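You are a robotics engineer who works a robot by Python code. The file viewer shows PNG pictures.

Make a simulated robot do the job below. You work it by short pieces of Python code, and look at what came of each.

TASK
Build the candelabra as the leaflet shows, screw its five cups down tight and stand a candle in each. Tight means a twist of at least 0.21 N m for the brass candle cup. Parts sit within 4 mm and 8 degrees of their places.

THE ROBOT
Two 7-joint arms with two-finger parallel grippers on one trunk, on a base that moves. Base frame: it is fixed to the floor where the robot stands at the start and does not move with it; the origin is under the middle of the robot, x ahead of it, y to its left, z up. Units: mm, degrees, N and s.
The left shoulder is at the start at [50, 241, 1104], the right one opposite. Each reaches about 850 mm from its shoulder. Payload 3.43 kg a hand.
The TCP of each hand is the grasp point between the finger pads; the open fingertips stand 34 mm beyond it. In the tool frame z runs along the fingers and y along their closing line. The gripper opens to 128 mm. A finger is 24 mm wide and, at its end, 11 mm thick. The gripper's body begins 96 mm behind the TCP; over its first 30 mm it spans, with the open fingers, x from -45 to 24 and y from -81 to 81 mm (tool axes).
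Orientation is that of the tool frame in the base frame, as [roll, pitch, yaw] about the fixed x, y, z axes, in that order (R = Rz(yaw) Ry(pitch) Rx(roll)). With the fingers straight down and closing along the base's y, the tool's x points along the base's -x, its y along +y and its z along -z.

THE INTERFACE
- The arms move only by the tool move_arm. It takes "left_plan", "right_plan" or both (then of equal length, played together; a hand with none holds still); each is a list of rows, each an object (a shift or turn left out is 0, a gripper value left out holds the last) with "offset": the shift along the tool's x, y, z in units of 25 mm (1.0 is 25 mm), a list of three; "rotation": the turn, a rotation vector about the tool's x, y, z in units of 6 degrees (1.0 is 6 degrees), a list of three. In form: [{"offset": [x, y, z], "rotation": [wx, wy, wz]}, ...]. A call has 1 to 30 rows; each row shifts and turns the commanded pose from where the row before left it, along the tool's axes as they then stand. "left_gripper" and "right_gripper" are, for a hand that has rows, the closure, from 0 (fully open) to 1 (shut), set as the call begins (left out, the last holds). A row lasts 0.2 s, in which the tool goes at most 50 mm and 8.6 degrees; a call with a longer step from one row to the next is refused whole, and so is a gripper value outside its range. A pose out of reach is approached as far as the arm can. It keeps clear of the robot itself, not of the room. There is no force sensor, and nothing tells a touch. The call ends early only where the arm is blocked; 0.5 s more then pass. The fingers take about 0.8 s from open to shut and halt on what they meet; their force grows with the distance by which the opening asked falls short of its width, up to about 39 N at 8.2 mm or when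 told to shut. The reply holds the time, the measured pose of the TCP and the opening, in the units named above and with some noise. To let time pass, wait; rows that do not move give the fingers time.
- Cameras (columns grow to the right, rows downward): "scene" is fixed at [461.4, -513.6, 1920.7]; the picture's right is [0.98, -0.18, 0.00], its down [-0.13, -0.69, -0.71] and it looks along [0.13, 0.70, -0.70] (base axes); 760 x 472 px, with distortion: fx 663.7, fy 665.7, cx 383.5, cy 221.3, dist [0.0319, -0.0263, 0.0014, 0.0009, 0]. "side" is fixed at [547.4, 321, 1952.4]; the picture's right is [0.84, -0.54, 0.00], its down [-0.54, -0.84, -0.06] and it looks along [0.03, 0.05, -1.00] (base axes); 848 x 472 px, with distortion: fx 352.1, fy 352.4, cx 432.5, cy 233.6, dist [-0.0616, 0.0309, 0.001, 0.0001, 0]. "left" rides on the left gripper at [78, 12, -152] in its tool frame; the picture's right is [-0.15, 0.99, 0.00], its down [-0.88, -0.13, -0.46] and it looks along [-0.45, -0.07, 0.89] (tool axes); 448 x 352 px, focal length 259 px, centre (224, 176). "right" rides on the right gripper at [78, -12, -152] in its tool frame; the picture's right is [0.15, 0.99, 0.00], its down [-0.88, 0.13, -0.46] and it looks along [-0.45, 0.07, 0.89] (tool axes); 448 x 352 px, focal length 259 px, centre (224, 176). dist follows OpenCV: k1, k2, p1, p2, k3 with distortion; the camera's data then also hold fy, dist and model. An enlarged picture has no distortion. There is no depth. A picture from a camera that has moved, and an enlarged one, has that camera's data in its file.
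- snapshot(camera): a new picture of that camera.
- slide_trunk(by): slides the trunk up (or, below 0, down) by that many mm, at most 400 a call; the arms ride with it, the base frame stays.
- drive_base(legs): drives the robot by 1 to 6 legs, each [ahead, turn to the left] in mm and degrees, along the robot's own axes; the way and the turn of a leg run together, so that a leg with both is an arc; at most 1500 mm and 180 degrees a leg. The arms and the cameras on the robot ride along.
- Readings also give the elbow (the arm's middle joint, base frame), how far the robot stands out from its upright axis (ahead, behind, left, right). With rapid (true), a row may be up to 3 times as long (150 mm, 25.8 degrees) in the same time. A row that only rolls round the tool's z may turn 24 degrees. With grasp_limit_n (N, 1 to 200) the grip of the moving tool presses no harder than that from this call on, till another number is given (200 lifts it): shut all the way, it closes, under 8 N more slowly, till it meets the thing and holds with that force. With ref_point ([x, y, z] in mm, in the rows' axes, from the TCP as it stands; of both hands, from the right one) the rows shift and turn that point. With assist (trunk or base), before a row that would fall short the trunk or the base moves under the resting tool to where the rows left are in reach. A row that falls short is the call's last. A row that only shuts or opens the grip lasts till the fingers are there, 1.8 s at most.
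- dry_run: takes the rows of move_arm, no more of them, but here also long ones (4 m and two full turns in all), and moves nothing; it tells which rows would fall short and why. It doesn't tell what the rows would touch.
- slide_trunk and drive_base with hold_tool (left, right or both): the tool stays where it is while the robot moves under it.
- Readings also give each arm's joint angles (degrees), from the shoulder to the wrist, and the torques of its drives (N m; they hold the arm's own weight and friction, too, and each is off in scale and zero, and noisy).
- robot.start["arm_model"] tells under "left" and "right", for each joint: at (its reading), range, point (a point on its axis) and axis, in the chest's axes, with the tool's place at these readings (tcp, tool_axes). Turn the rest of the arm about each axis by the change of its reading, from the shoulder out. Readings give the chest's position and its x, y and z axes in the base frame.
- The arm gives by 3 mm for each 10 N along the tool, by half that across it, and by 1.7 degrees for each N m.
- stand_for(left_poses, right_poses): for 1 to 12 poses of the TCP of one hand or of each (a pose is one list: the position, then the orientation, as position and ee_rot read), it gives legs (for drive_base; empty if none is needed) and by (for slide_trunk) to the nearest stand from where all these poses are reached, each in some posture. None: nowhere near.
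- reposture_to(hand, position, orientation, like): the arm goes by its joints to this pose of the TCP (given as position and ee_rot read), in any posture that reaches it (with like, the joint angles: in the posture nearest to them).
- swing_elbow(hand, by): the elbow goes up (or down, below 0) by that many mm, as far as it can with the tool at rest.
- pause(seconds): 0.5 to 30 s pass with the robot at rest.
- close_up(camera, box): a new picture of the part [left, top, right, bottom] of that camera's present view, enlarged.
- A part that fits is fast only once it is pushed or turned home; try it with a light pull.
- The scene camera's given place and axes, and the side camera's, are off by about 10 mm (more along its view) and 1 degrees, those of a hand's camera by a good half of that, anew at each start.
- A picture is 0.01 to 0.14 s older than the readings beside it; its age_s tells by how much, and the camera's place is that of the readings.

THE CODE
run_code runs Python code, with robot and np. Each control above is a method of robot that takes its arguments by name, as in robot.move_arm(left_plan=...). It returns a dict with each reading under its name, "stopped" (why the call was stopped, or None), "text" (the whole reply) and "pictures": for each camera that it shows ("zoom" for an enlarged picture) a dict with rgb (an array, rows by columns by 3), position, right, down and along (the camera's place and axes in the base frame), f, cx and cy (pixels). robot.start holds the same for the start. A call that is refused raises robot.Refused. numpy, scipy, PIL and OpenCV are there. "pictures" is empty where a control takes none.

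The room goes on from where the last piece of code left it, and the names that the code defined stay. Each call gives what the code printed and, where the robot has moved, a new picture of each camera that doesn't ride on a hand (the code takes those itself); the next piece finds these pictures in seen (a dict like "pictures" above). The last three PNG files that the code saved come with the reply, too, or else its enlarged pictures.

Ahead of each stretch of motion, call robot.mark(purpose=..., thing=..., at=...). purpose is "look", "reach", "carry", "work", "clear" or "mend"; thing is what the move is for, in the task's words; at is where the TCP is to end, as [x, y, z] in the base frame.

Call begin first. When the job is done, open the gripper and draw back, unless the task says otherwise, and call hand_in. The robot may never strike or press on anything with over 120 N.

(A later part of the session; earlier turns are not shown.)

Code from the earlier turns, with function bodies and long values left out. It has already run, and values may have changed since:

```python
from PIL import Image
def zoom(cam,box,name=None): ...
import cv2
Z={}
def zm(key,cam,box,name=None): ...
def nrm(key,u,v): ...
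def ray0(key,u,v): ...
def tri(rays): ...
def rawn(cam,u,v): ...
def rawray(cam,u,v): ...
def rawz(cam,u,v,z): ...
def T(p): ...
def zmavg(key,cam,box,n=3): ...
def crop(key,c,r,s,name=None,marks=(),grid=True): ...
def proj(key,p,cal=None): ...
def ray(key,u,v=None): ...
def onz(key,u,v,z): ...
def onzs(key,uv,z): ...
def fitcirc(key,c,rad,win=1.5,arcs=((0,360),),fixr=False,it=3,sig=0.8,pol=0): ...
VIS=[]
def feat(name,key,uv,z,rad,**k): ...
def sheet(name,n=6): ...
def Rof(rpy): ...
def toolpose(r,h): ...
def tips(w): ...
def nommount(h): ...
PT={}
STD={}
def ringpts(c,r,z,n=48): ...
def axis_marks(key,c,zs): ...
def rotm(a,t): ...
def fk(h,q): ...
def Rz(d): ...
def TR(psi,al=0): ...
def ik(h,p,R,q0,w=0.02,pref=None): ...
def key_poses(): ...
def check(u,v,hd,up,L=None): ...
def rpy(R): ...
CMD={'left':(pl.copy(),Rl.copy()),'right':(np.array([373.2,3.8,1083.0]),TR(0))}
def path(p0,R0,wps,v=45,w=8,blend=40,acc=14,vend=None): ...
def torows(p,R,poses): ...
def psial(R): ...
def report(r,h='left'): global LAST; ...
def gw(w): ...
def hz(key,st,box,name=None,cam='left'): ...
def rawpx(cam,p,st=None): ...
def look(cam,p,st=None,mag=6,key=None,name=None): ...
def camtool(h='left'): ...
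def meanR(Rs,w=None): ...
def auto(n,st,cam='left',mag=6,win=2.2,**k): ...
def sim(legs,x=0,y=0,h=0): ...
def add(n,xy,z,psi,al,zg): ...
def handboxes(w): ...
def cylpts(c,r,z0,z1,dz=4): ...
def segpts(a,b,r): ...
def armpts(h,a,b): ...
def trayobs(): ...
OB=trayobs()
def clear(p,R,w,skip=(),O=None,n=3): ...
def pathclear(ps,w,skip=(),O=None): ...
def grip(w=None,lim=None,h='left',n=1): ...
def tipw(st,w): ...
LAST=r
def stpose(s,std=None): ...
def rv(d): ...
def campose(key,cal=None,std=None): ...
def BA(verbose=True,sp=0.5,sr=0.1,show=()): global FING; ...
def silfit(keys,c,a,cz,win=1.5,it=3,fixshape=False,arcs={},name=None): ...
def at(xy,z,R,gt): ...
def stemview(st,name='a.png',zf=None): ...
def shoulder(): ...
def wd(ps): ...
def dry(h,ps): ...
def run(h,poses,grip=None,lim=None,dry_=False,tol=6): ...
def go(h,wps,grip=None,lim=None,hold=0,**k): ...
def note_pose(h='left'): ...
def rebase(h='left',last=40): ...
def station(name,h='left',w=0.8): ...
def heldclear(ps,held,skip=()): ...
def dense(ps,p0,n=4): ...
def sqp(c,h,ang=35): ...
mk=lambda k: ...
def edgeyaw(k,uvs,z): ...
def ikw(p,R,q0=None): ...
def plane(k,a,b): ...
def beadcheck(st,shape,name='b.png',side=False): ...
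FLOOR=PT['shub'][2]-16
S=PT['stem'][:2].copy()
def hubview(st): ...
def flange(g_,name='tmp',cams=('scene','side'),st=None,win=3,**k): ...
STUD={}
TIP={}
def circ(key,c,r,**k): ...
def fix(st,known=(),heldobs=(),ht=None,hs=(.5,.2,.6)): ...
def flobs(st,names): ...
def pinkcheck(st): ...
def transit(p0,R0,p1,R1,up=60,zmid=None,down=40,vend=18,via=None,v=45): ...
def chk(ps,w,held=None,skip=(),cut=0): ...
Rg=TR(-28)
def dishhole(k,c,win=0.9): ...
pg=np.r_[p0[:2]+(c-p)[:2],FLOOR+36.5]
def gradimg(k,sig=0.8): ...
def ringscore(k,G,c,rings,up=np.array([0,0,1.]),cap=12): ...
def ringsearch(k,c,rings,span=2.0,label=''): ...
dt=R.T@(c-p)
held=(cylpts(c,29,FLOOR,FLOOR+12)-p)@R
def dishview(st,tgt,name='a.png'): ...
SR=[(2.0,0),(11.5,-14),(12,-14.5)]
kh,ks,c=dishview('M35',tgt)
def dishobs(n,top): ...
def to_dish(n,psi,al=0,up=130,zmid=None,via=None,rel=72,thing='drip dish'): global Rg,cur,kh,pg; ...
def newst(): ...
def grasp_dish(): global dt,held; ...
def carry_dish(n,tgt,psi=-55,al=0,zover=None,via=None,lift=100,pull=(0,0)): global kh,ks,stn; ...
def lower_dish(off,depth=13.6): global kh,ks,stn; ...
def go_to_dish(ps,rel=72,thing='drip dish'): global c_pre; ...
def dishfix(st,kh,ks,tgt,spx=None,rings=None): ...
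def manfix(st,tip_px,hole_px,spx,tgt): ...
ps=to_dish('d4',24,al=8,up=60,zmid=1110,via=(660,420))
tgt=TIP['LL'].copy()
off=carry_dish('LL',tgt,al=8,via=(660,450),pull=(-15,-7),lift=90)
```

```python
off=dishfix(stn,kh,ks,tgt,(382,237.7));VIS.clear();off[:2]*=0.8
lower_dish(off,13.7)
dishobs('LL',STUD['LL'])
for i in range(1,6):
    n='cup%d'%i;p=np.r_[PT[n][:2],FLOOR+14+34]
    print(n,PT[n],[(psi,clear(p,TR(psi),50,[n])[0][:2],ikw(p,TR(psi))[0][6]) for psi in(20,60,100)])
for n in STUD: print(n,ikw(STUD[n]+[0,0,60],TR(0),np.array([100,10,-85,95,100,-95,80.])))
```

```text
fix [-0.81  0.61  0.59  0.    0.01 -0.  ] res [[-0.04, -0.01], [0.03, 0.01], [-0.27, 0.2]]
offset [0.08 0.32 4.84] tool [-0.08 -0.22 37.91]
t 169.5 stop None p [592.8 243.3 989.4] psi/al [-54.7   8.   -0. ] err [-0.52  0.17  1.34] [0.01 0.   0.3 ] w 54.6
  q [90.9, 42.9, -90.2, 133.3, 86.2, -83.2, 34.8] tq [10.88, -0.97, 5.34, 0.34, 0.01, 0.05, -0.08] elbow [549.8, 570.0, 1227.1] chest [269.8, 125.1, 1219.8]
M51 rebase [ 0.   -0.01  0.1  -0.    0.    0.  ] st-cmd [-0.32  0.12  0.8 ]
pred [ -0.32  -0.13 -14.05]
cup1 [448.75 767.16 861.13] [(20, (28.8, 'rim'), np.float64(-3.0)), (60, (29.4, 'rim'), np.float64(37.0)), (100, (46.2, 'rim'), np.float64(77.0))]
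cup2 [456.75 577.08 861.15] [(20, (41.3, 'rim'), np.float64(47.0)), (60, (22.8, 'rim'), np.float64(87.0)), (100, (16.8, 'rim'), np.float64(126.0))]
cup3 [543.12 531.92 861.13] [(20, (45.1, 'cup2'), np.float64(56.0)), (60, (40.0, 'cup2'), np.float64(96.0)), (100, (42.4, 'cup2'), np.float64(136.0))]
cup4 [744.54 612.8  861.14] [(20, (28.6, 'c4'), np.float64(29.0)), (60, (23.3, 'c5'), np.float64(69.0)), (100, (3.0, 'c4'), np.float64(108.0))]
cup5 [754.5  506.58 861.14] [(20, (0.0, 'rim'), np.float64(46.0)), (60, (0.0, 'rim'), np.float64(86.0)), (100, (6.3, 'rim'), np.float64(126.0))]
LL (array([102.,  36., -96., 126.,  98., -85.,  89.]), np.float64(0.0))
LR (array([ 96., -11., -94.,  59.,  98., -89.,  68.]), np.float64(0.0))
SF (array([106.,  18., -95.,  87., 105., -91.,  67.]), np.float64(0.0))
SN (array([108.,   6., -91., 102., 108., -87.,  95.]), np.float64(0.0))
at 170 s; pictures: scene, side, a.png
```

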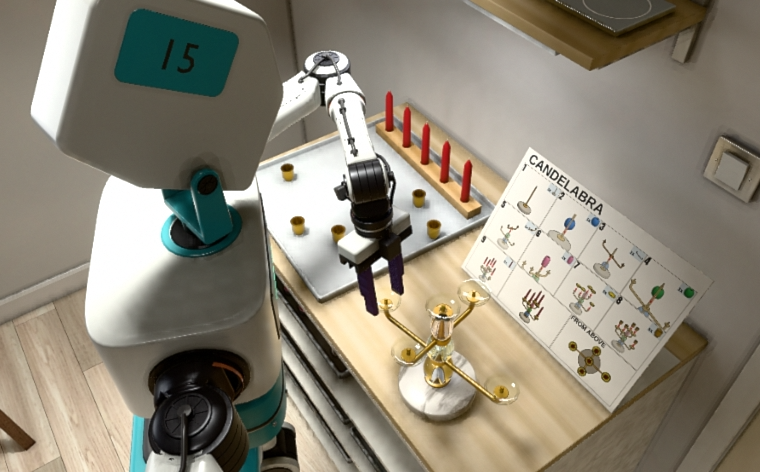

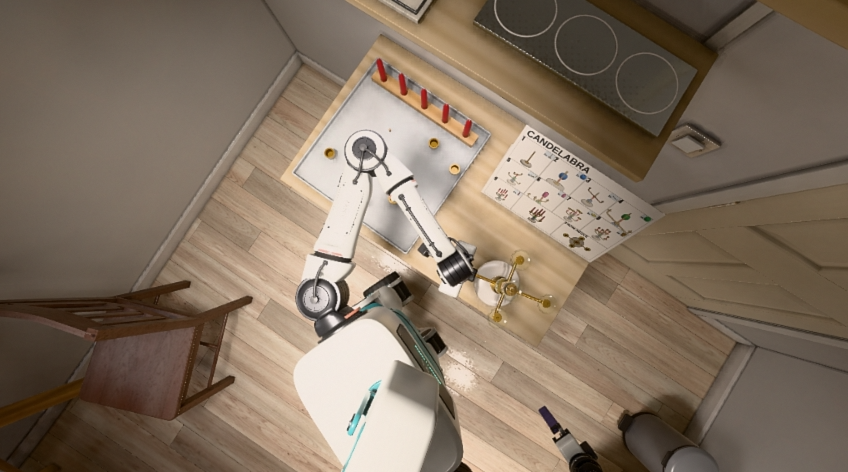

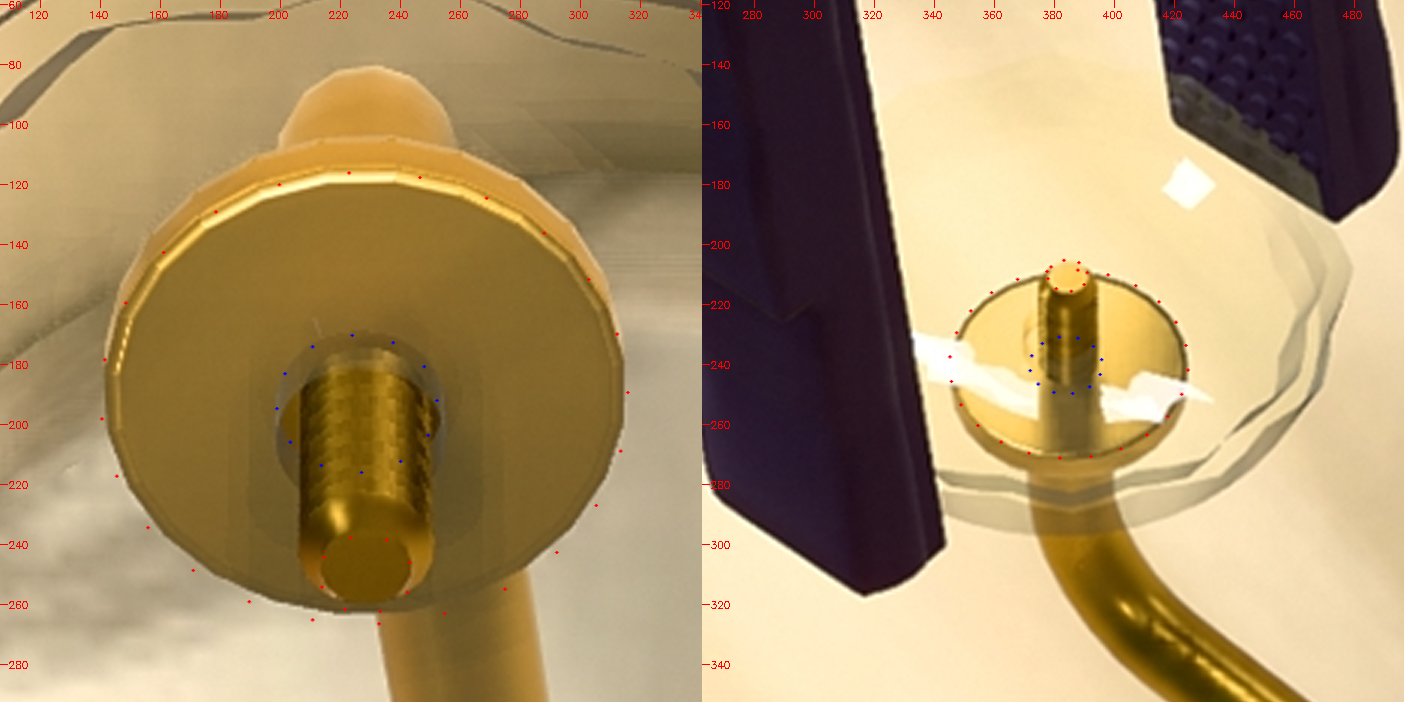

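```python
CZ=14  # fingertips above the cup's foot
def to_cup(n,psi,up=60,zmid=None,via=None,w=72):
    global Rg,pg,cur
    cur=n;Rg=TR(psi);pg=np.r_[PT[n][:2],FLOOR+CZ+34];print(clear(pg,Rg,48,[n]))
    p0,R0=CMD['left'];psi0=psial(R0)[0]
    a=p0+[0,0,up];b=pg+[0,0,34];b2=b+[0,0,30];m=(a+b2)/2;m[2]=a[2]-10 if zmid is None else zmid
    if via is not None: m[:2]=via
    tot=(psi-PSI[0]) if PSI[0] is not None else (psi-psi0)
    ps=path(p0,R0,[(a,R0),(m,TR(psi0+tot/2)),(b2,Rg),(b,Rg,18)],blend=70);chk(ps,w);return ps
PSI=[None]
def cuprim(k,c,win=1.6):
    px=circ(k,c,12.42,win=win,it=4,pol=0);return onz(k,*px,c[2]),px
def go_to_cup(ps,rel=None,thing='candle cup'):
    global c_pre
    if rel:
        robot.mark(purpose='clear',thing=thing,at=(CMD['left'][0]+[0,0,60]).tolist());grip(rel)
    robot.mark(purpose='reach',thing='candle cup',at=pg.tolist())
    run('left',ps)
    st=newst();p,R=stpose(st);g_=PT[cur]
    kh=look('left',g_,st,mag=5);c=ringsearch(kh,g_,[(12.42,0),(16.5,0)],span=2.6);VIS.clear();print('cup found at',c-g_);c_pre=c-p
    a=crop(kh,(224,176),(224,176),1.5,marks=list(proj(kh,ringpts(c,12.42,c[2],24)))+list(proj(kh,ringpts(c,16.5,c[2],24))))
    ks=look('scene',np.r_[S,1000],mag=3.1);b=cv2.resize(Z[ks]['rgb'],(848,528))
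    Image.fromarray(np.hstack([a,b])).save('a.png')
ps=to_cup('cup3',55,via=(590,400))
```

```text
[(40.2, 'cup2', 'fing'), (88.7, 'rim', 'fing'), (149.2, 'peg1', 'fing')]
20 rows (271, 292) [(7.0, 'dishLL', 'fing'), (22.9, 'cup3', 'fing'), (24.3, 'long', 'fing'), (35.1, 'cup2', 'fing')]  every row is in reach
at 170 s; pictures: scene, side
```

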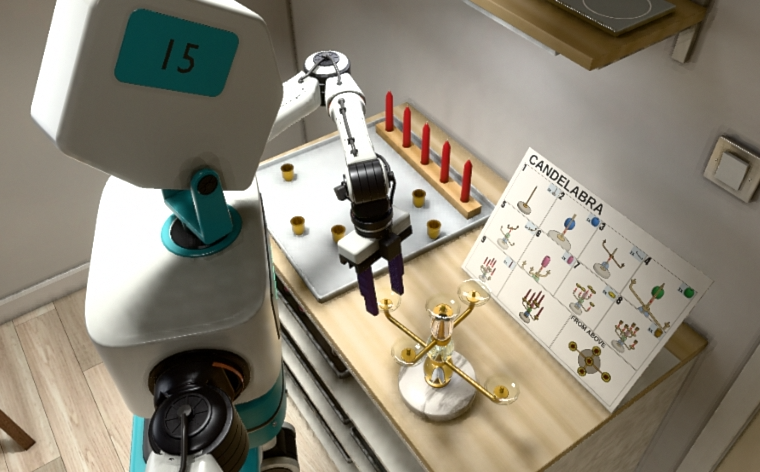

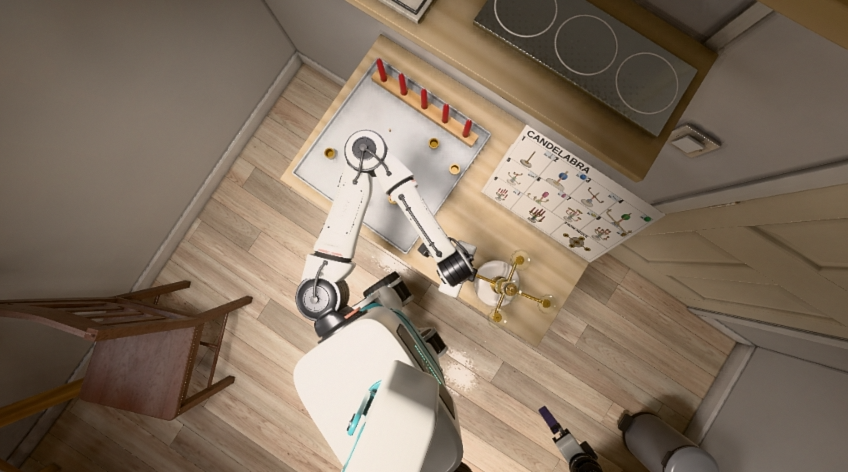

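```python
go_to_cup(ps,rel=72,thing='drip dish')
# studs anew, seen through the dishes
for n in STUD:
    q=flange(STUD[n].copy(),n,win=1.5);print('   moved',q-STUD[n])
VIS.clear()
zm('stemS2','scene',[380,295,507,374]);crop('stemS2',(380,90),(60,60),5,'b.png',marks=[proj('stemS2',PT['stem'])]);
```

```text
t 170.3 stop None p [592.7 243.2 989.4] psi/al [-54.7   8.   -0. ] err [-0.62  0.08  1.24] [ 0.01 -0.    0.3 ] w 71.4
  q [91.0, 42.9, -90.2, 133.4, 86.2, -83.2, 34.8] tq [10.62, -0.79, 5.22, 0.07, -0.05, 0.09, -0.14] elbow [549.8, 570.0, 1227.1] chest [269.8, 125.1, 1219.8]
t 174.8 stop None p [543.5 531.3 908.3] psi/al [55.  -0.2 -0. ] err [ 0.38 -0.62  1.04] [-0.16  0.11 -0.  ] w 71.4
  q [81.2, 96.4, -98.3, 130.4, 79.6, -76.5, 88.8] tq [3.83, 1.16, 5.26, 0.91, -0.06, 0.02, -0.15] elbow [293.1, 678.8, 1218.4] chest [269.7, 126.0, 1219.4]
M52 rebase [ 0.05 -0.04  0.1  -0.    0.01 -0.  ] st-cmd [ 0.6  -0.14  0.53]
cup found at [ 0.2  -0.95  0.  ]
_t sc189 [381.88 239.51] r 11.85 e 0.08
_t si190 [426.69 241.38] r 12.17 e 0.06
LL [596.18 238.82 951.4 ] [0.16 0.16]
   moved [ 0.02 -0.08  0.08]
_t sc191 [384.15 239.47] r 11.89 e 0.11
_t si192 [420.43 238.41] r 12.00 e 0.07
LR [746.17  26.23 951.24] [0.11 0.11]
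   moved [-0.07  0.2  -0.42]
_t sc193 [385.07 241.27] r 11.42 e 0.12
_t si194 [421.37 239.35] r 12.09 e 0.11
SF [ 738.65  179.16 1010.96] [0.01 0.01]
   moved [ 0.16 -0.01 -0.29]
_t sc195 [385.03 241.18] r 11.88 e 0.06
_t si196 [423.91 237.6 ] r 12.16 e 0.09
SN [ 604.33   85.15 1011.18] [0.19 0.19]
   moved [-0.    0.07 -0.02]
at 175 s; pictures: scene, side, a.png, b.png
```

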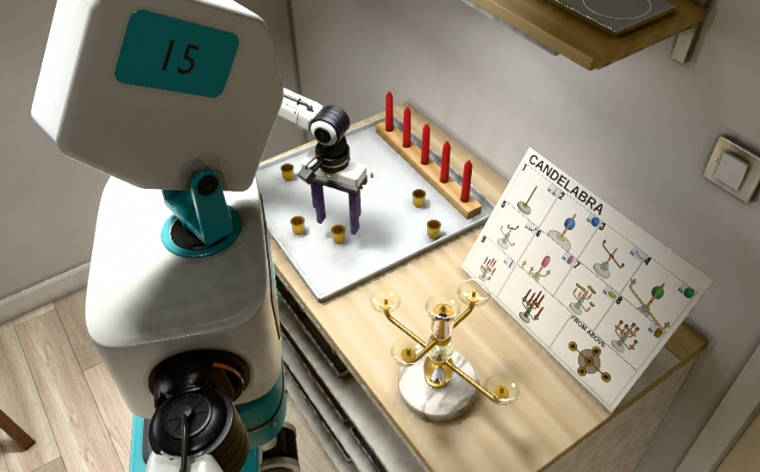

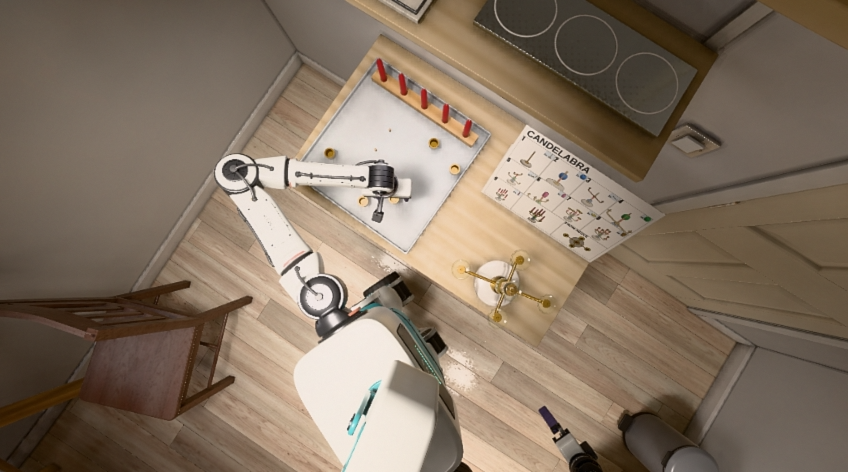

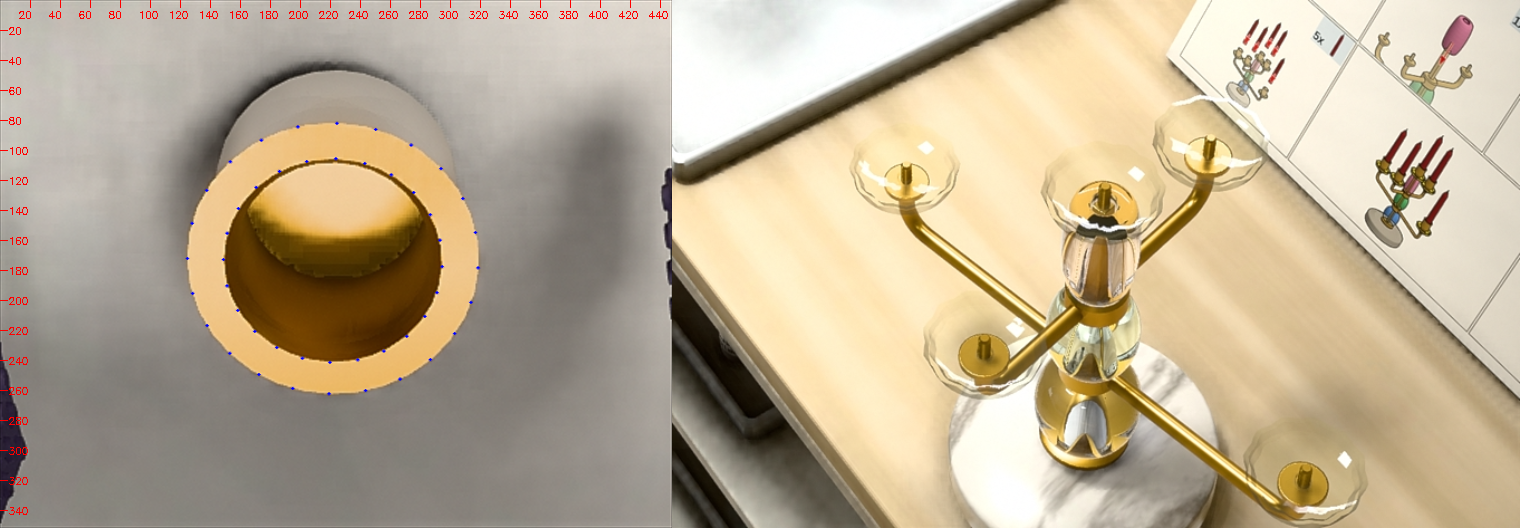

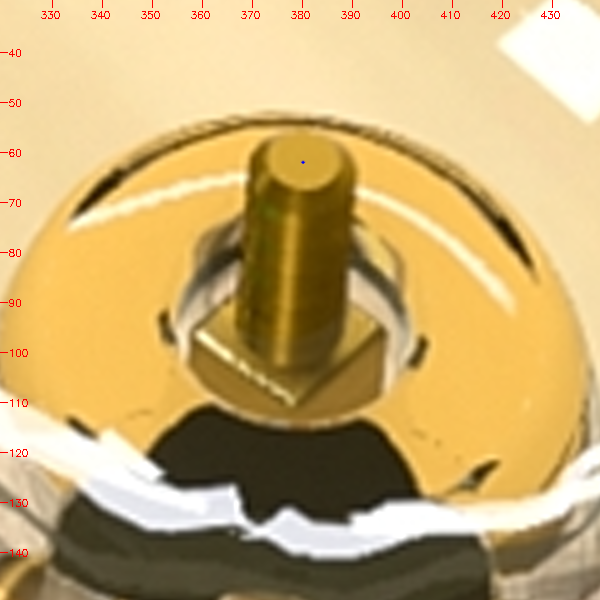

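```python
RIM=[(12.42,0),(16.5,0,(0,360))]
def cup_in_hand(st,zrim=None,ct0=None,span=1.6):
    p,R=stpose(st);g_=np.r_[p[:2],zrim] if ct0 is None else p+R@ct0
    kh=look('left',g_,st,mag=5);c=ringsearch(kh,g_,[(12.42,0)],span=span,label='cup');return R.T@(c-p),kh,c
def grasp_cup(lim=12):
    global ct,held
    p0,R0=CMD['left'];q=np.r_[p0[:2]+c_pre[:2],pg[2]]
    go('left',[(q,Rg,12)],grip=gw(48))
    st=newst();ct,_,_=cup_in_hand(st,PT[cur][2]);print('before closing',ct)
    if abs(ct[0])>0.55:
        p0,R0=CMD['left'];go('left',[(p0+R0@[0.8*ct[0],0.5*ct[1],0],R0)])
    grip(lim=lim)
    st=newst();p,R=stpose(st);ct,kh,c=cup_in_hand(st,PT[cur][2]);print('ct',ct,'w',LAST['left_width'])
    crop(kh,(224,176),(224,176),2,'a.png',marks=list(proj(kh,ringpts(c,12.42,c[2],24))));VIS.clear()
    OB.pop(cur);held=(cylpts(c,16.5,FLOOR,FLOOR+36)-p)@R
grasp_cup()
```

```text
t 176.1 stop None p [542.9 531.  873.2] psi/al [55.  -0.2 -0.1] err [ 0.18 -0.11 -0.06] [-0.22  0.03  0.  ] w 56.6
  q [77.0, 94.5, -101.7, 128.4, 74.9, -70.1, 90.2] tq [4.37, 1.82, 5.07, 1.77, -0.06, 0.07, -0.05] elbow [300.2, 679.0, 1217.2] chest [269.7, 126.1, 1219.4]
M53 rebase [ 0.02  0.06 -0.08 -0.   -0.01 -0.  ] st-cmd [ 0.17  0.27 -0.35]
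before closing [-0.3  -1.25 11.71]
t 178.2 stop None p [543.4 530.9 872.9] psi/al [55.  -0.2 -0. ] err [ 0.66 -0.27 -0.29] [-0.16  0.12  0.  ] w 30.0
  q [76.9, 94.3, -101.7, 128.2, 75.0, -70.2, 90.2] tq [4.72, 2.07, 4.94, 1.6, -0.01, -0.02, -0.14] elbow [302.9, 677.6, 1215.8] chest [269.7, 126.1, 1219.4]
M54 rebase [ 0.03  0.02  0.04 -0.01 -0.    0.  ] st-cmd [ 0.17  0.61 -0.27]
ct [-0.23 -0.04 11.83] w 30.0
at 178 s; pictures: scene, side, a.png
```

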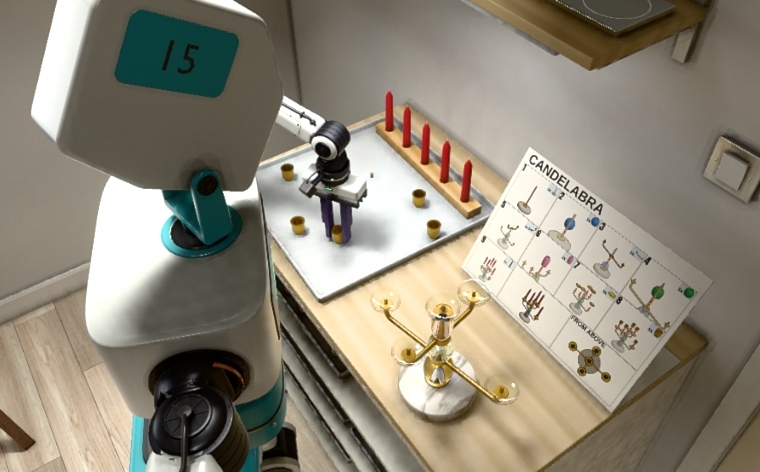

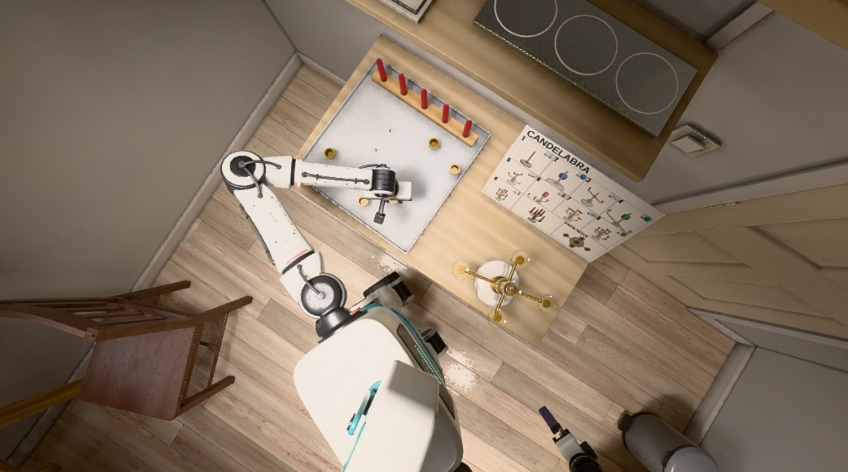

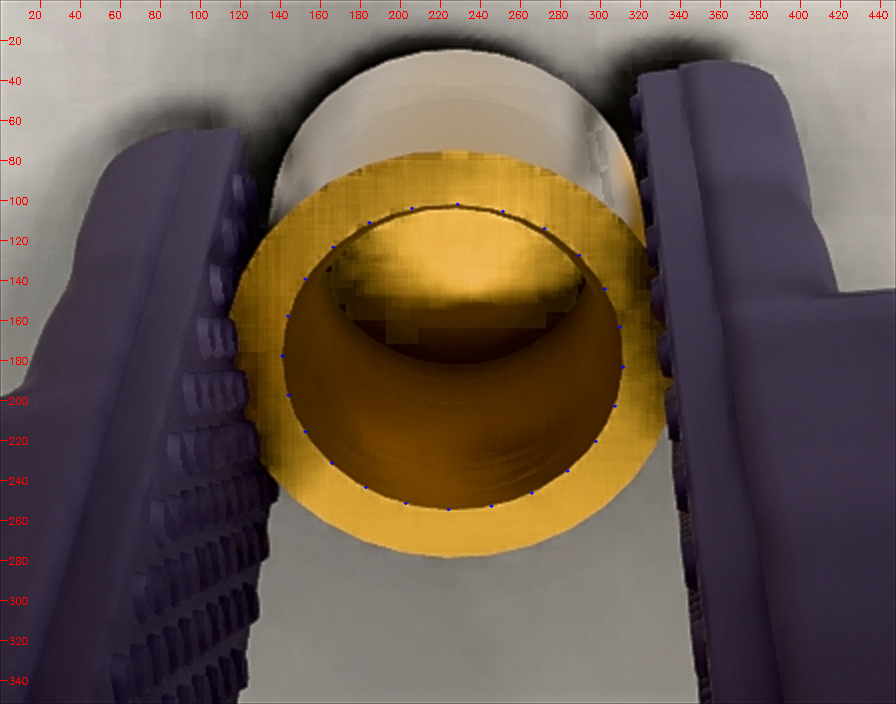

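```python
def carry_cup(tgt,psi,zover=None,via=None,lift=100,pull=(0,0),gap=3.5):
    Rp=TR(psi);p0,R0=CMD['left'];ph=at(tgt,tgt[2]+gap+36,Rp,ct);psi0=psial(R0)[0]
    zo=zover or ph[2]+45;m=np.r_[(p0[:2]+ph[:2])/2 if via is None else via,zo-10]
    wps=[(p0+[*pull,lift],R0),(m,TR(psi0+0.55*(psi-psi0))),(np.r_[ph[:2],zo],Rp),(ph+[0,0,18],Rp),(ph,Rp,8)]
    ps=path(p0,R0,wps,blend=60);ps+=[ps[-1]];chk(ps,31,held,cut=4)
    d=dense(ps,CMD['left']);assert pathclear(d,31)[0][0]>4 and heldclear(d[:-18],held)[0][0]>5
    robot.mark(purpose='carry',thing='candle cup',at=(ph-[0,0,gap]).tolist())
    run('left',ps)
def overview(st,c):
    hz('f',st,[0,0,448,352]);ks=look('scene',c-[0,0,20])
    a=crop('f',(224,176),(224,176),2,marks=[proj('f',STUD[n]) for n in STUD]);b=crop(ks,(380,236),(176,176),2,marks=list(proj(ks,ringpts(c,12.42,c[2],24)))+list(proj(ks,ringpts(c,9,c[2]-36,24))))
    Image.fromarray(np.hstack([a,b])).save('a.png');return ks
tgt=PT['stem'].copy();carry_cup(tgt,78,via=(610,350))
st=newst();p,R=stpose(st);ks=overview(st,p+R@ct)
```

```text
20 rows (274, 458) [(19.7, 'dishC', 'fing'), (20.1, 'stem', 'fing'), (32.0, 'pink', 'fing'), (49.0, 'cup2', 'fing')] [(29.3, 'stem'), (29.6, 'dishC'), (42.0, 'pink'), (64.5, 'cup2')] every row is in reach
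t 182.4 stop None p [ 672.9  131.3 1113.4] psi/al [78.2  0.1  0.1] err [ 1.7  -0.5   0.37] [0.12 0.08 0.2 ] w 30.0
  q [111.8, 12.4, -91.6, 92.7, 111.5, -92.3, 157.4] tq [12.82, 0.11, 6.22, -2.41, -0.03, 0.04, -0.11] elbow [602.1, 419.7, 1330.4] chest [268.2, 127.6, 1217.3]
M55 rebase [ 0.19 -0.02 -0.02  0.    0.01  0.02] st-cmd [ 1.01 -0.19  0.21]
at 182 s; pictures: scene, side, a.png
```

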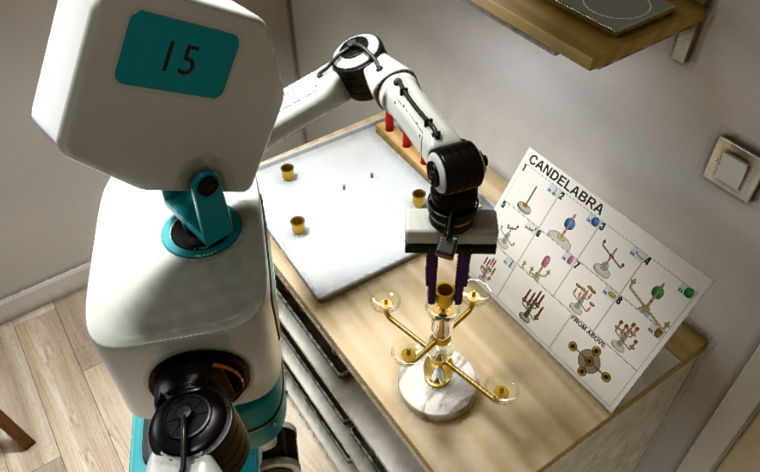

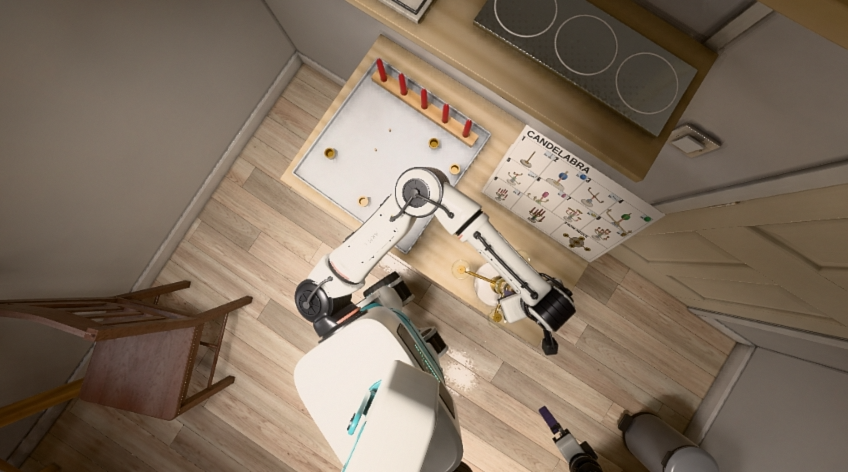

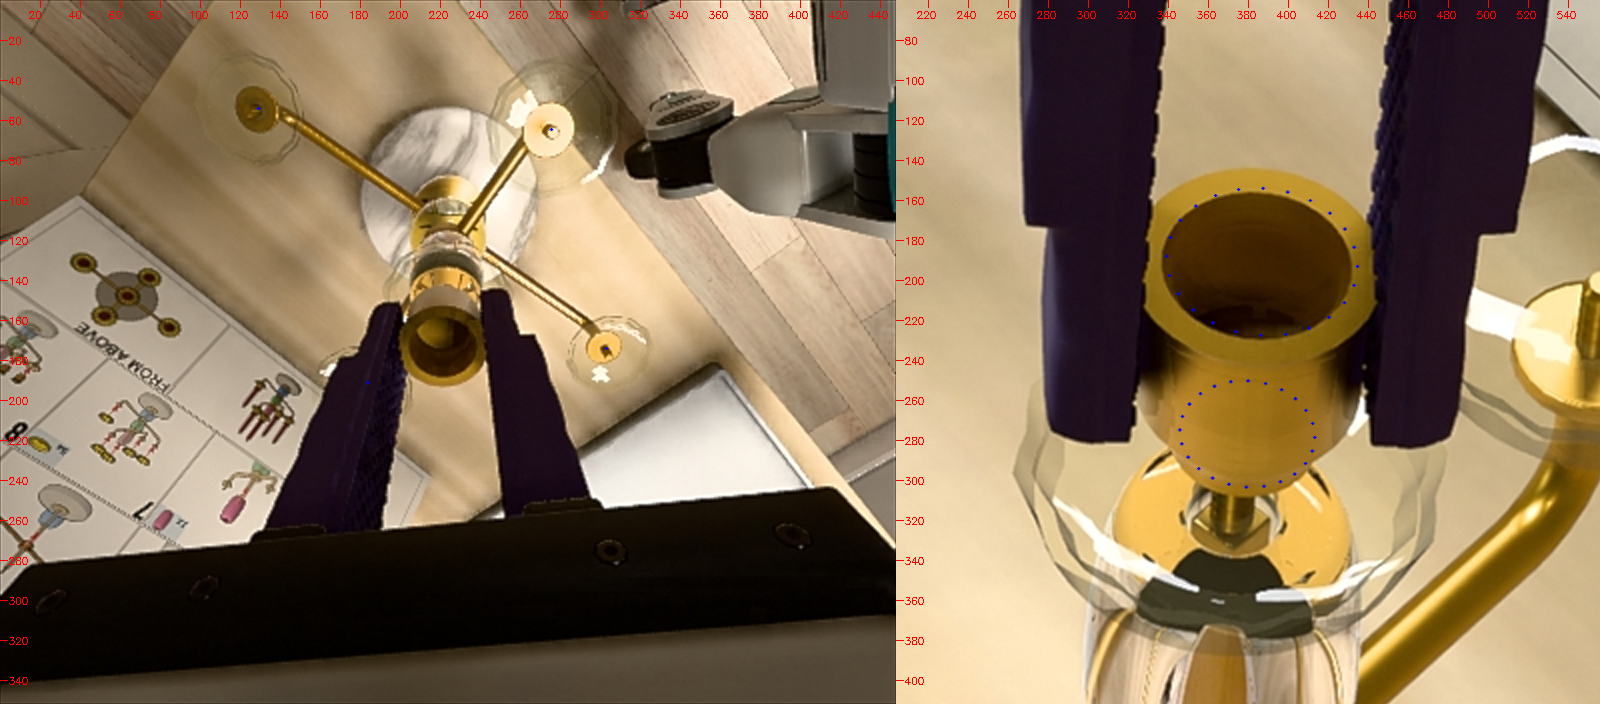

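```python
REF={n:(np.r_[(TIP[n][:2]+STUD[n][:2])/2 if n!='LR' else STUD[n][:2],STUD[n][2]+14],SR) for n in STUD}
def visible(st,P_,w,rad=13,C=None):
    p,R=stpose(st)
    if C is None: Z['_']=dict(cam='left',st=st,f=258.8,cx=224,cy=176);C=campose('_')[0];hand=True
    else: hand=False
    B=[b for b in handboxes(w) if not(hand and b[0] in('cam','wrist','box'))]+([('cup',[-15,-15,12],[15,15,48])] if hand else [])
    for q in ringpts(P_,rad,P_[2],8):
        if hand:
            u=proj('_',q)
            if not(3<u[0]<445 and 3<u[1]<245): return False
        X=(np.linspace(C,q,400)-p)@R
        for _,a,b in B:
            if np.any(np.all((X>np.array(a))&(X<np.array(b)),axis=1)): return False
    return True
def locate(st,w=30,skip=(),scene=True,held_=True):
    STD[st]=np.zeros(6);p,R=stpose(st);c=p+R@ct;kn=[]
    for n,(P_,rings) in REF.items():
        if n in skip or not visible(st,P_+[0,0,rings[-1][1]],w,rings[-1][0]+1): continue
        k=look('left',P_,st);q=ringsearch(k,P_,rings,span=2.6,label=n);kn.append((k,proj(k,q),P_,.2))
    kh=look('left',c,st,mag=5);q=ringsearch(kh,c,[(12.42,0)],span=2.0,label='cup');ho=[(kh,proj(kh,q),.1)]
    if scene:
        ks=look('scene',c);q=ringsearch(ks,c,[(12.42,0),(16.5,0)],span=3,label='cup');ho.append((ks,proj(ks,q),.25))
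    w_,t_=fix(st,kn,ho,ct,hs=(.4,.3,.5));sheet('b.png',max(2,len(VIS)));print('cup rim at',w_,'tool',t_);return w_,t_
w_,t_=locate(st);print(w_-tgt-[0,0,36])
```

```text
fix [-0.94 -0.6   0.11 -0.02  0.08 -0.07] res [[0.03, 0.02], [0.05, -0.1], [-0.05, 0.03], [-0.0, 0.01], [-0.01, 0.04]]
cup rim at [ 671.51  131.21 1101.53] tool [-0.22 -0.04 11.8 ]
[ 0.23 -0.8   3.84]
at 182 s; pictures: b.png
```

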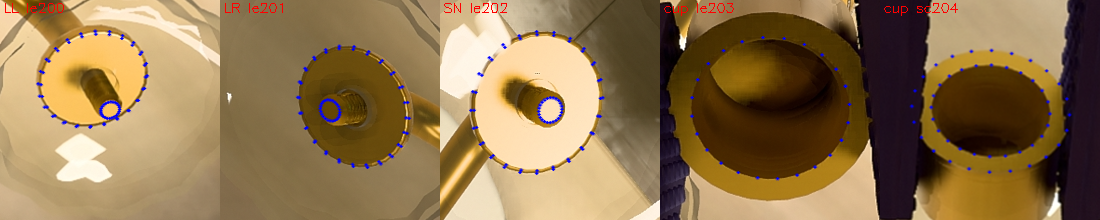

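```python
ct=t_;off=w_-tgt-[0,0,36]
p0,R0=CMD['left'];q0=p0-np.r_[off[:2]*0.9,0]
go('left',[(q0+[0,0,-1],R0,2.5),(q0+[0,0,-off[2]-2.8],R0,2.5)],blend=.5,hold=1)
st=newst();w_,t_=locate(st);print(w_-tgt-[0,0,36]);ks=look('scene',w_-[0,0,25]);crop(ks,(380,236),(130,130),3,'a.png');
```

```text
t 183.5 stop None p [ 671.8  132.  1106.1] psi/al [78.2  0.1  0.1] err [ 0.62 -0.5  -0.28] [0.11 0.07 0.18] w 30.0
  q [111.1, 12.8, -91.9, 93.6, 110.8, -91.6, 157.7] tq [12.79, 1.05, 5.99, -1.54, -0.07, 0.05, -0.06] elbow [596.9, 424.7, 1325.6] chest [268.3, 127.6, 1217.3]
M56 rebase [ 0.09 -0.04  0.06 -0.    0.01  0.01] st-cmd [0.54 0.25 0.14]
fix [-1.13 -0.4   0.11  0.04  0.1  -0.06] res [[0.07, 0.06], [0.04, -0.1], [-0.09, 0.04], [0.0, -0.0], [0.01, -0.03]]
cup rim at [ 670.74  132.55 1094.86] tool [-0.23 -0.04 11.82]
[-0.54  0.54 -2.83]
at 184 s; pictures: scene, side, b.png, a.png
```

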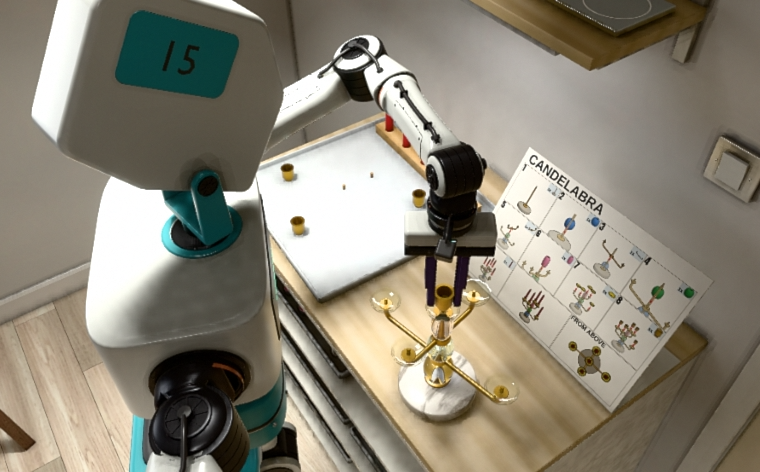

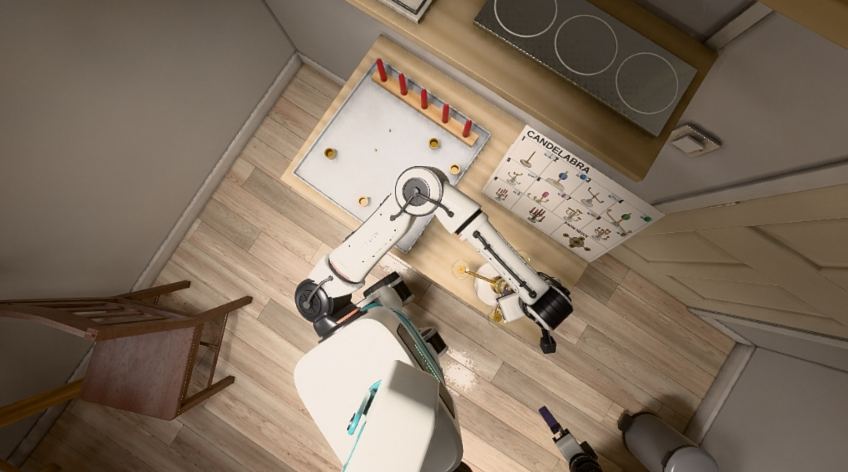

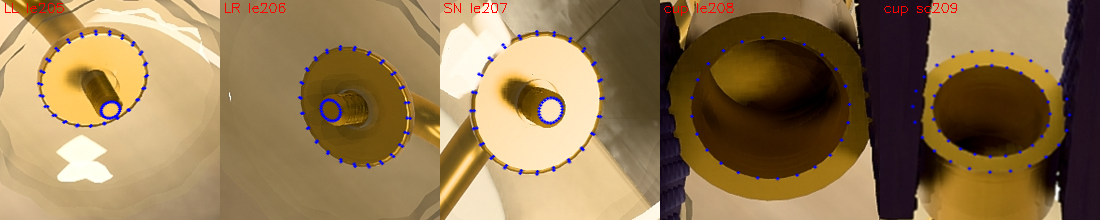

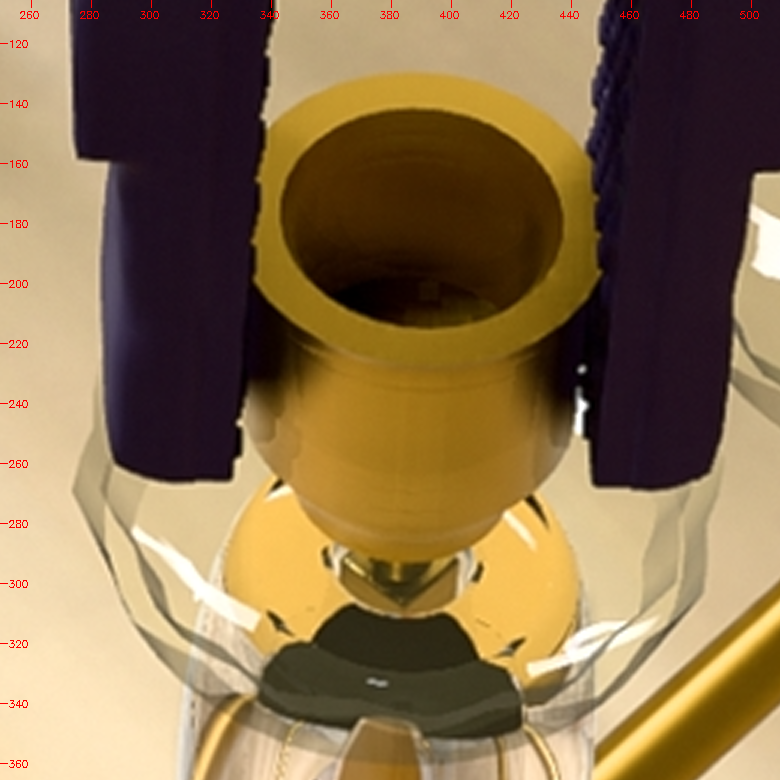

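```python
import inspect
def tq(r=None):
    r=r or LAST;return np.array(r['left_joint torques'])
robot.mark(purpose='carry',thing='candle cup',at=(CMD['left'][0]-[0,0,2.5]).tolist())
p0,R0=CMD['left'];print(tq())
go('left',[(p0+[0.3,-0.3,-2.5],R0,6)],hold=1)
print(tq(),LAST['left_position'])
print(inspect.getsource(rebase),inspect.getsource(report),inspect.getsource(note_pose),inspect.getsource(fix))
```

```text
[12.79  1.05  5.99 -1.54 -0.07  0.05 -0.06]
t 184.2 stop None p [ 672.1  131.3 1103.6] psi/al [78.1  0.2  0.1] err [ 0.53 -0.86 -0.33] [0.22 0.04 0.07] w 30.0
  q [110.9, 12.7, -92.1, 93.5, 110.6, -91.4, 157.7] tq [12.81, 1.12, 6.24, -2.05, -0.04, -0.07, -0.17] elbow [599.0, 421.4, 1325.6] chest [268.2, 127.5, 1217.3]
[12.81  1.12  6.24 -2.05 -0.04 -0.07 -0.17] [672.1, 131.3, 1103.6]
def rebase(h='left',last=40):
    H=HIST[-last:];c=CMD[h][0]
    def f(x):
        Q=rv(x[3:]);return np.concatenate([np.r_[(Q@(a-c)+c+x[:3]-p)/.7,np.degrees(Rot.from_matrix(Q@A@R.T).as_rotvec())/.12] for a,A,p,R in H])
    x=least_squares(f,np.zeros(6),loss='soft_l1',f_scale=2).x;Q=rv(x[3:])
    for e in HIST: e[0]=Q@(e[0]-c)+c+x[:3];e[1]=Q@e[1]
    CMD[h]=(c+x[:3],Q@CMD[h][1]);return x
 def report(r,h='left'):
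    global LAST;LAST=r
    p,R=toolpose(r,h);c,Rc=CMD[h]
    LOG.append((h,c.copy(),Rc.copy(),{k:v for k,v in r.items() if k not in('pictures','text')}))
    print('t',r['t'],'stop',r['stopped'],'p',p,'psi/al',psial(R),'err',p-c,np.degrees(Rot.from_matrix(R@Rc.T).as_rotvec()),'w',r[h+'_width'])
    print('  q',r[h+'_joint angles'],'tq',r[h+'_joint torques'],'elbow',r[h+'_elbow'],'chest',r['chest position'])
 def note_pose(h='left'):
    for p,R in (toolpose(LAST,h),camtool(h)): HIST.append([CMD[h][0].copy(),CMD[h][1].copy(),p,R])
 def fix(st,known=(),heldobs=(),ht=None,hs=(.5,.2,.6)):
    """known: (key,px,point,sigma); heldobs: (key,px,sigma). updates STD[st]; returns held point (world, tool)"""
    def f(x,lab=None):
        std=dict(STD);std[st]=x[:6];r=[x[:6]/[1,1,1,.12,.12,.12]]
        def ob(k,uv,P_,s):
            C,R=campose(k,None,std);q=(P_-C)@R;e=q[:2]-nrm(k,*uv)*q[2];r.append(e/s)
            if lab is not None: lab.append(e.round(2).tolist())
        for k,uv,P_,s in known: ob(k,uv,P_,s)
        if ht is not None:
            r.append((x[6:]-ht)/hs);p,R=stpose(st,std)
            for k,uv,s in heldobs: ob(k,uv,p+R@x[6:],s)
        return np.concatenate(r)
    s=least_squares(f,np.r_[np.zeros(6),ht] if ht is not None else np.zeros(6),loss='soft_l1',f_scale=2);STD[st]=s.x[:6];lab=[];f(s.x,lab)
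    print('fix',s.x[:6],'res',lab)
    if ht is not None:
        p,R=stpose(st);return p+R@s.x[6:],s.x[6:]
at 184 s; pictures: scene, side
```

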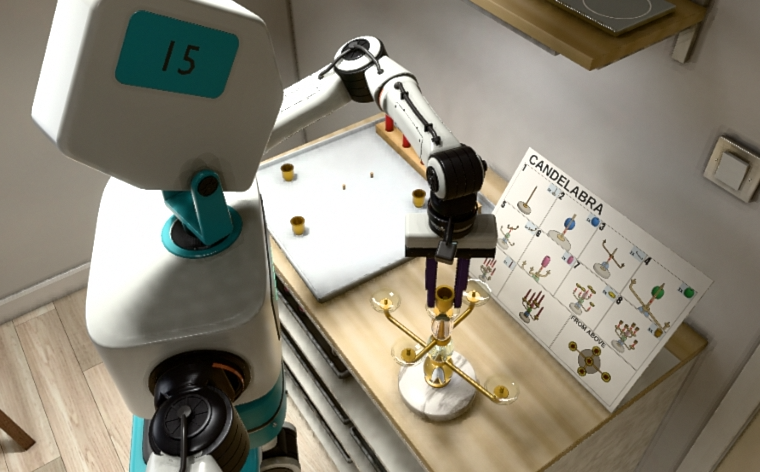

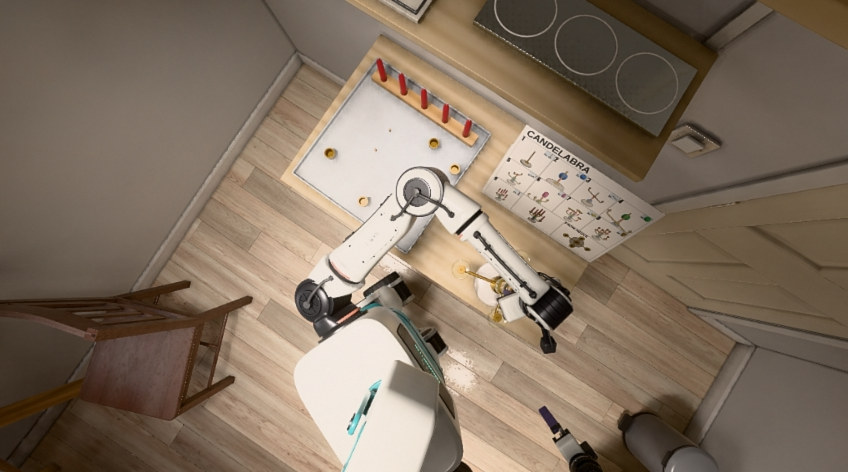

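```python
st=newst();w_,t_=locate(st);print('foot below tip',PT['stem'][2]-(w_[2]-36),'off',w_[:2]-PT['stem'][:2])
overview(st,w_)
print(REF)
```

```text
M57 rebase [ 0.07 -0.06 -0.01 -0.    0.01  0.01] st-cmd [ 0.55 -0.12 -0.14]
fix [-0.92 -0.76  0.45  0.03  0.09 -0.03] res [[0.09, 0.05], [0.01, -0.08], [-0.05, 0.03], [-0.01, -0.01], [-0.04, -0.05]]
cup rim at [ 671.34  131.46 1092.39] tool [-0.23 -0.05 11.84]
foot below tip 5.31101629920272 off [ 0.06 -0.55]
{'LL': (array([596.25, 238.8 , 965.32]), [(2.0, 0), (11.5, -14), (12, -14.5)]), 'LR': (array([746.24,  26.03, 965.66]), [(2.0, 0), (11.5, -14), (12, -14.5)]), 'SF': (array([ 738.64,  179.09, 1025.25]), [(2.0, 0), (11.5, -14), (12, -14.5)]), 'SN': (array([ 604.35,   85.04, 1025.2 ]), [(2.0, 0), (11.5, -14), (12, -14.5)])}
at 184 s; pictures: b.png, a.png
```

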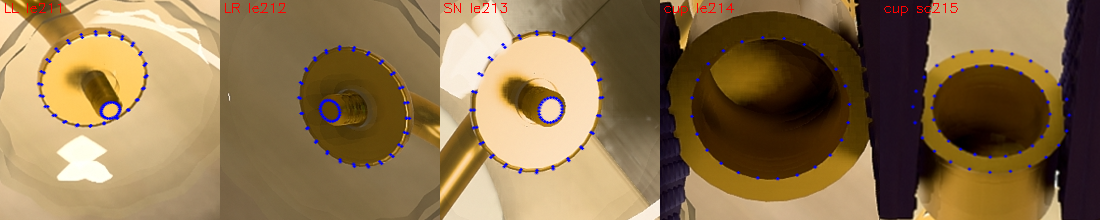

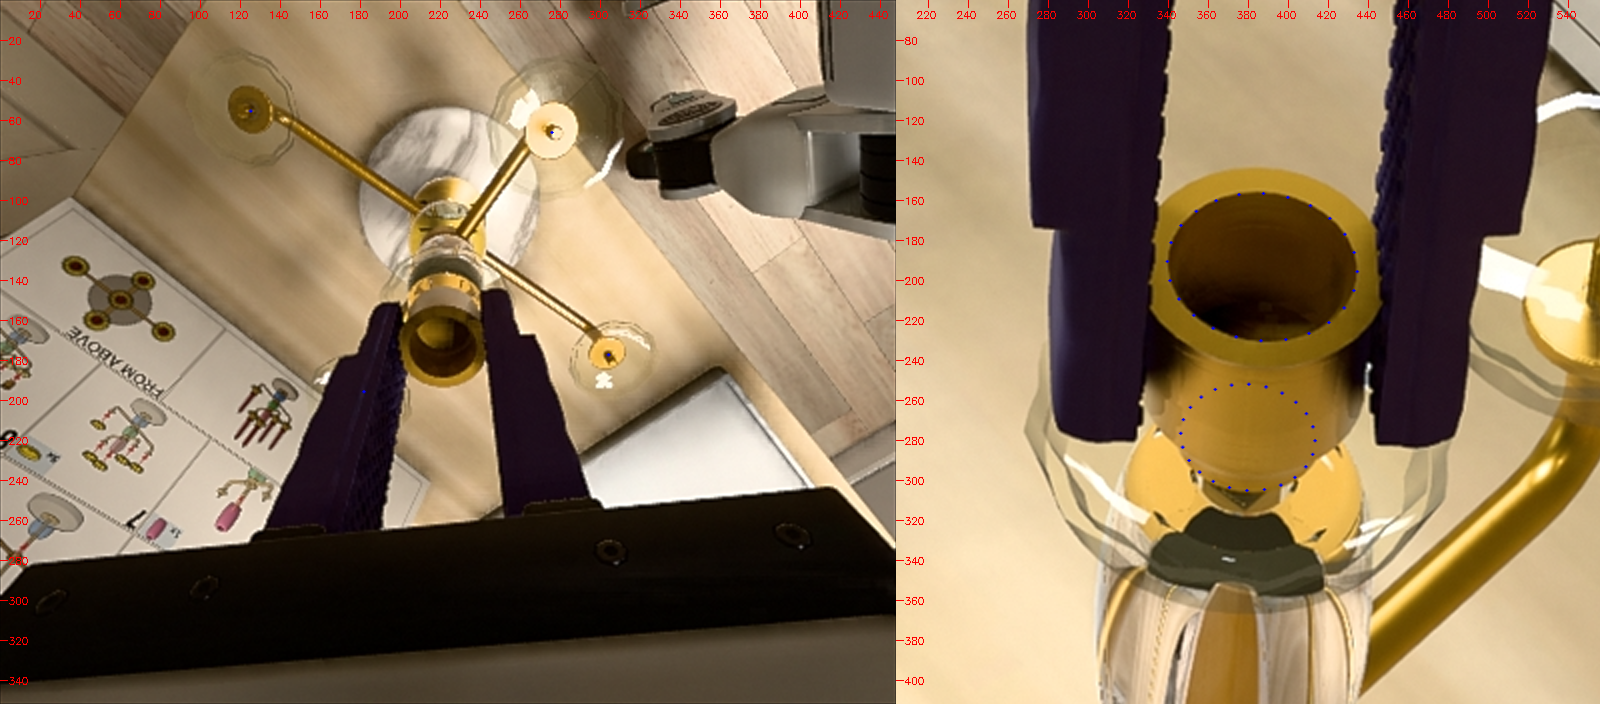

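```python
robot.mark(purpose='carry',thing='candle cup',at=(CMD['left'][0]-[0,0,2.5]).tolist())
p0,R0=CMD['left']
go('left',[(p0+[0,0.2,-2.5],R0,6)],hold=1)
st=newst();w_,t_=locate(st);print('foot below tip',PT['stem'][2]-(w_[2]-36),'off',w_[:2]-PT['stem'][:2])
```

```text
t 184.7 stop None p [ 671.4  132.1 1102.1] psi/al [78.1  0.   0.1] err [-0.24 -0.19  0.68] [0.02 0.08 0.06] w 30.0
  q [110.7, 12.8, -92.2, 93.7, 110.4, -91.2, 157.7] tq [12.49, 0.78, 5.48, -2.31, -0.27, -0.34, -0.14] elbow [603.5, 425.1, 1324.5] chest [268.0, 127.4, 1217.3]
M58 rebase [ 0.12  0.04  0.14 -0.01  0.    0.01] st-cmd [0.25 0.29 0.41]
fix [-0.81 -0.65  0.46  0.06  0.07 -0.04] res [[0.09, 0.09], [-0.0, -0.08], [-0.06, 0.02], [0.0, -0.02], [0.01, -0.09]]
cup rim at [ 671.33  132.35 1090.68] tool [-0.39 -0.08 11.75]
foot below tip 7.015863294581777 off [0.05 0.34]
at 185 s; pictures: scene, side, b.png
```

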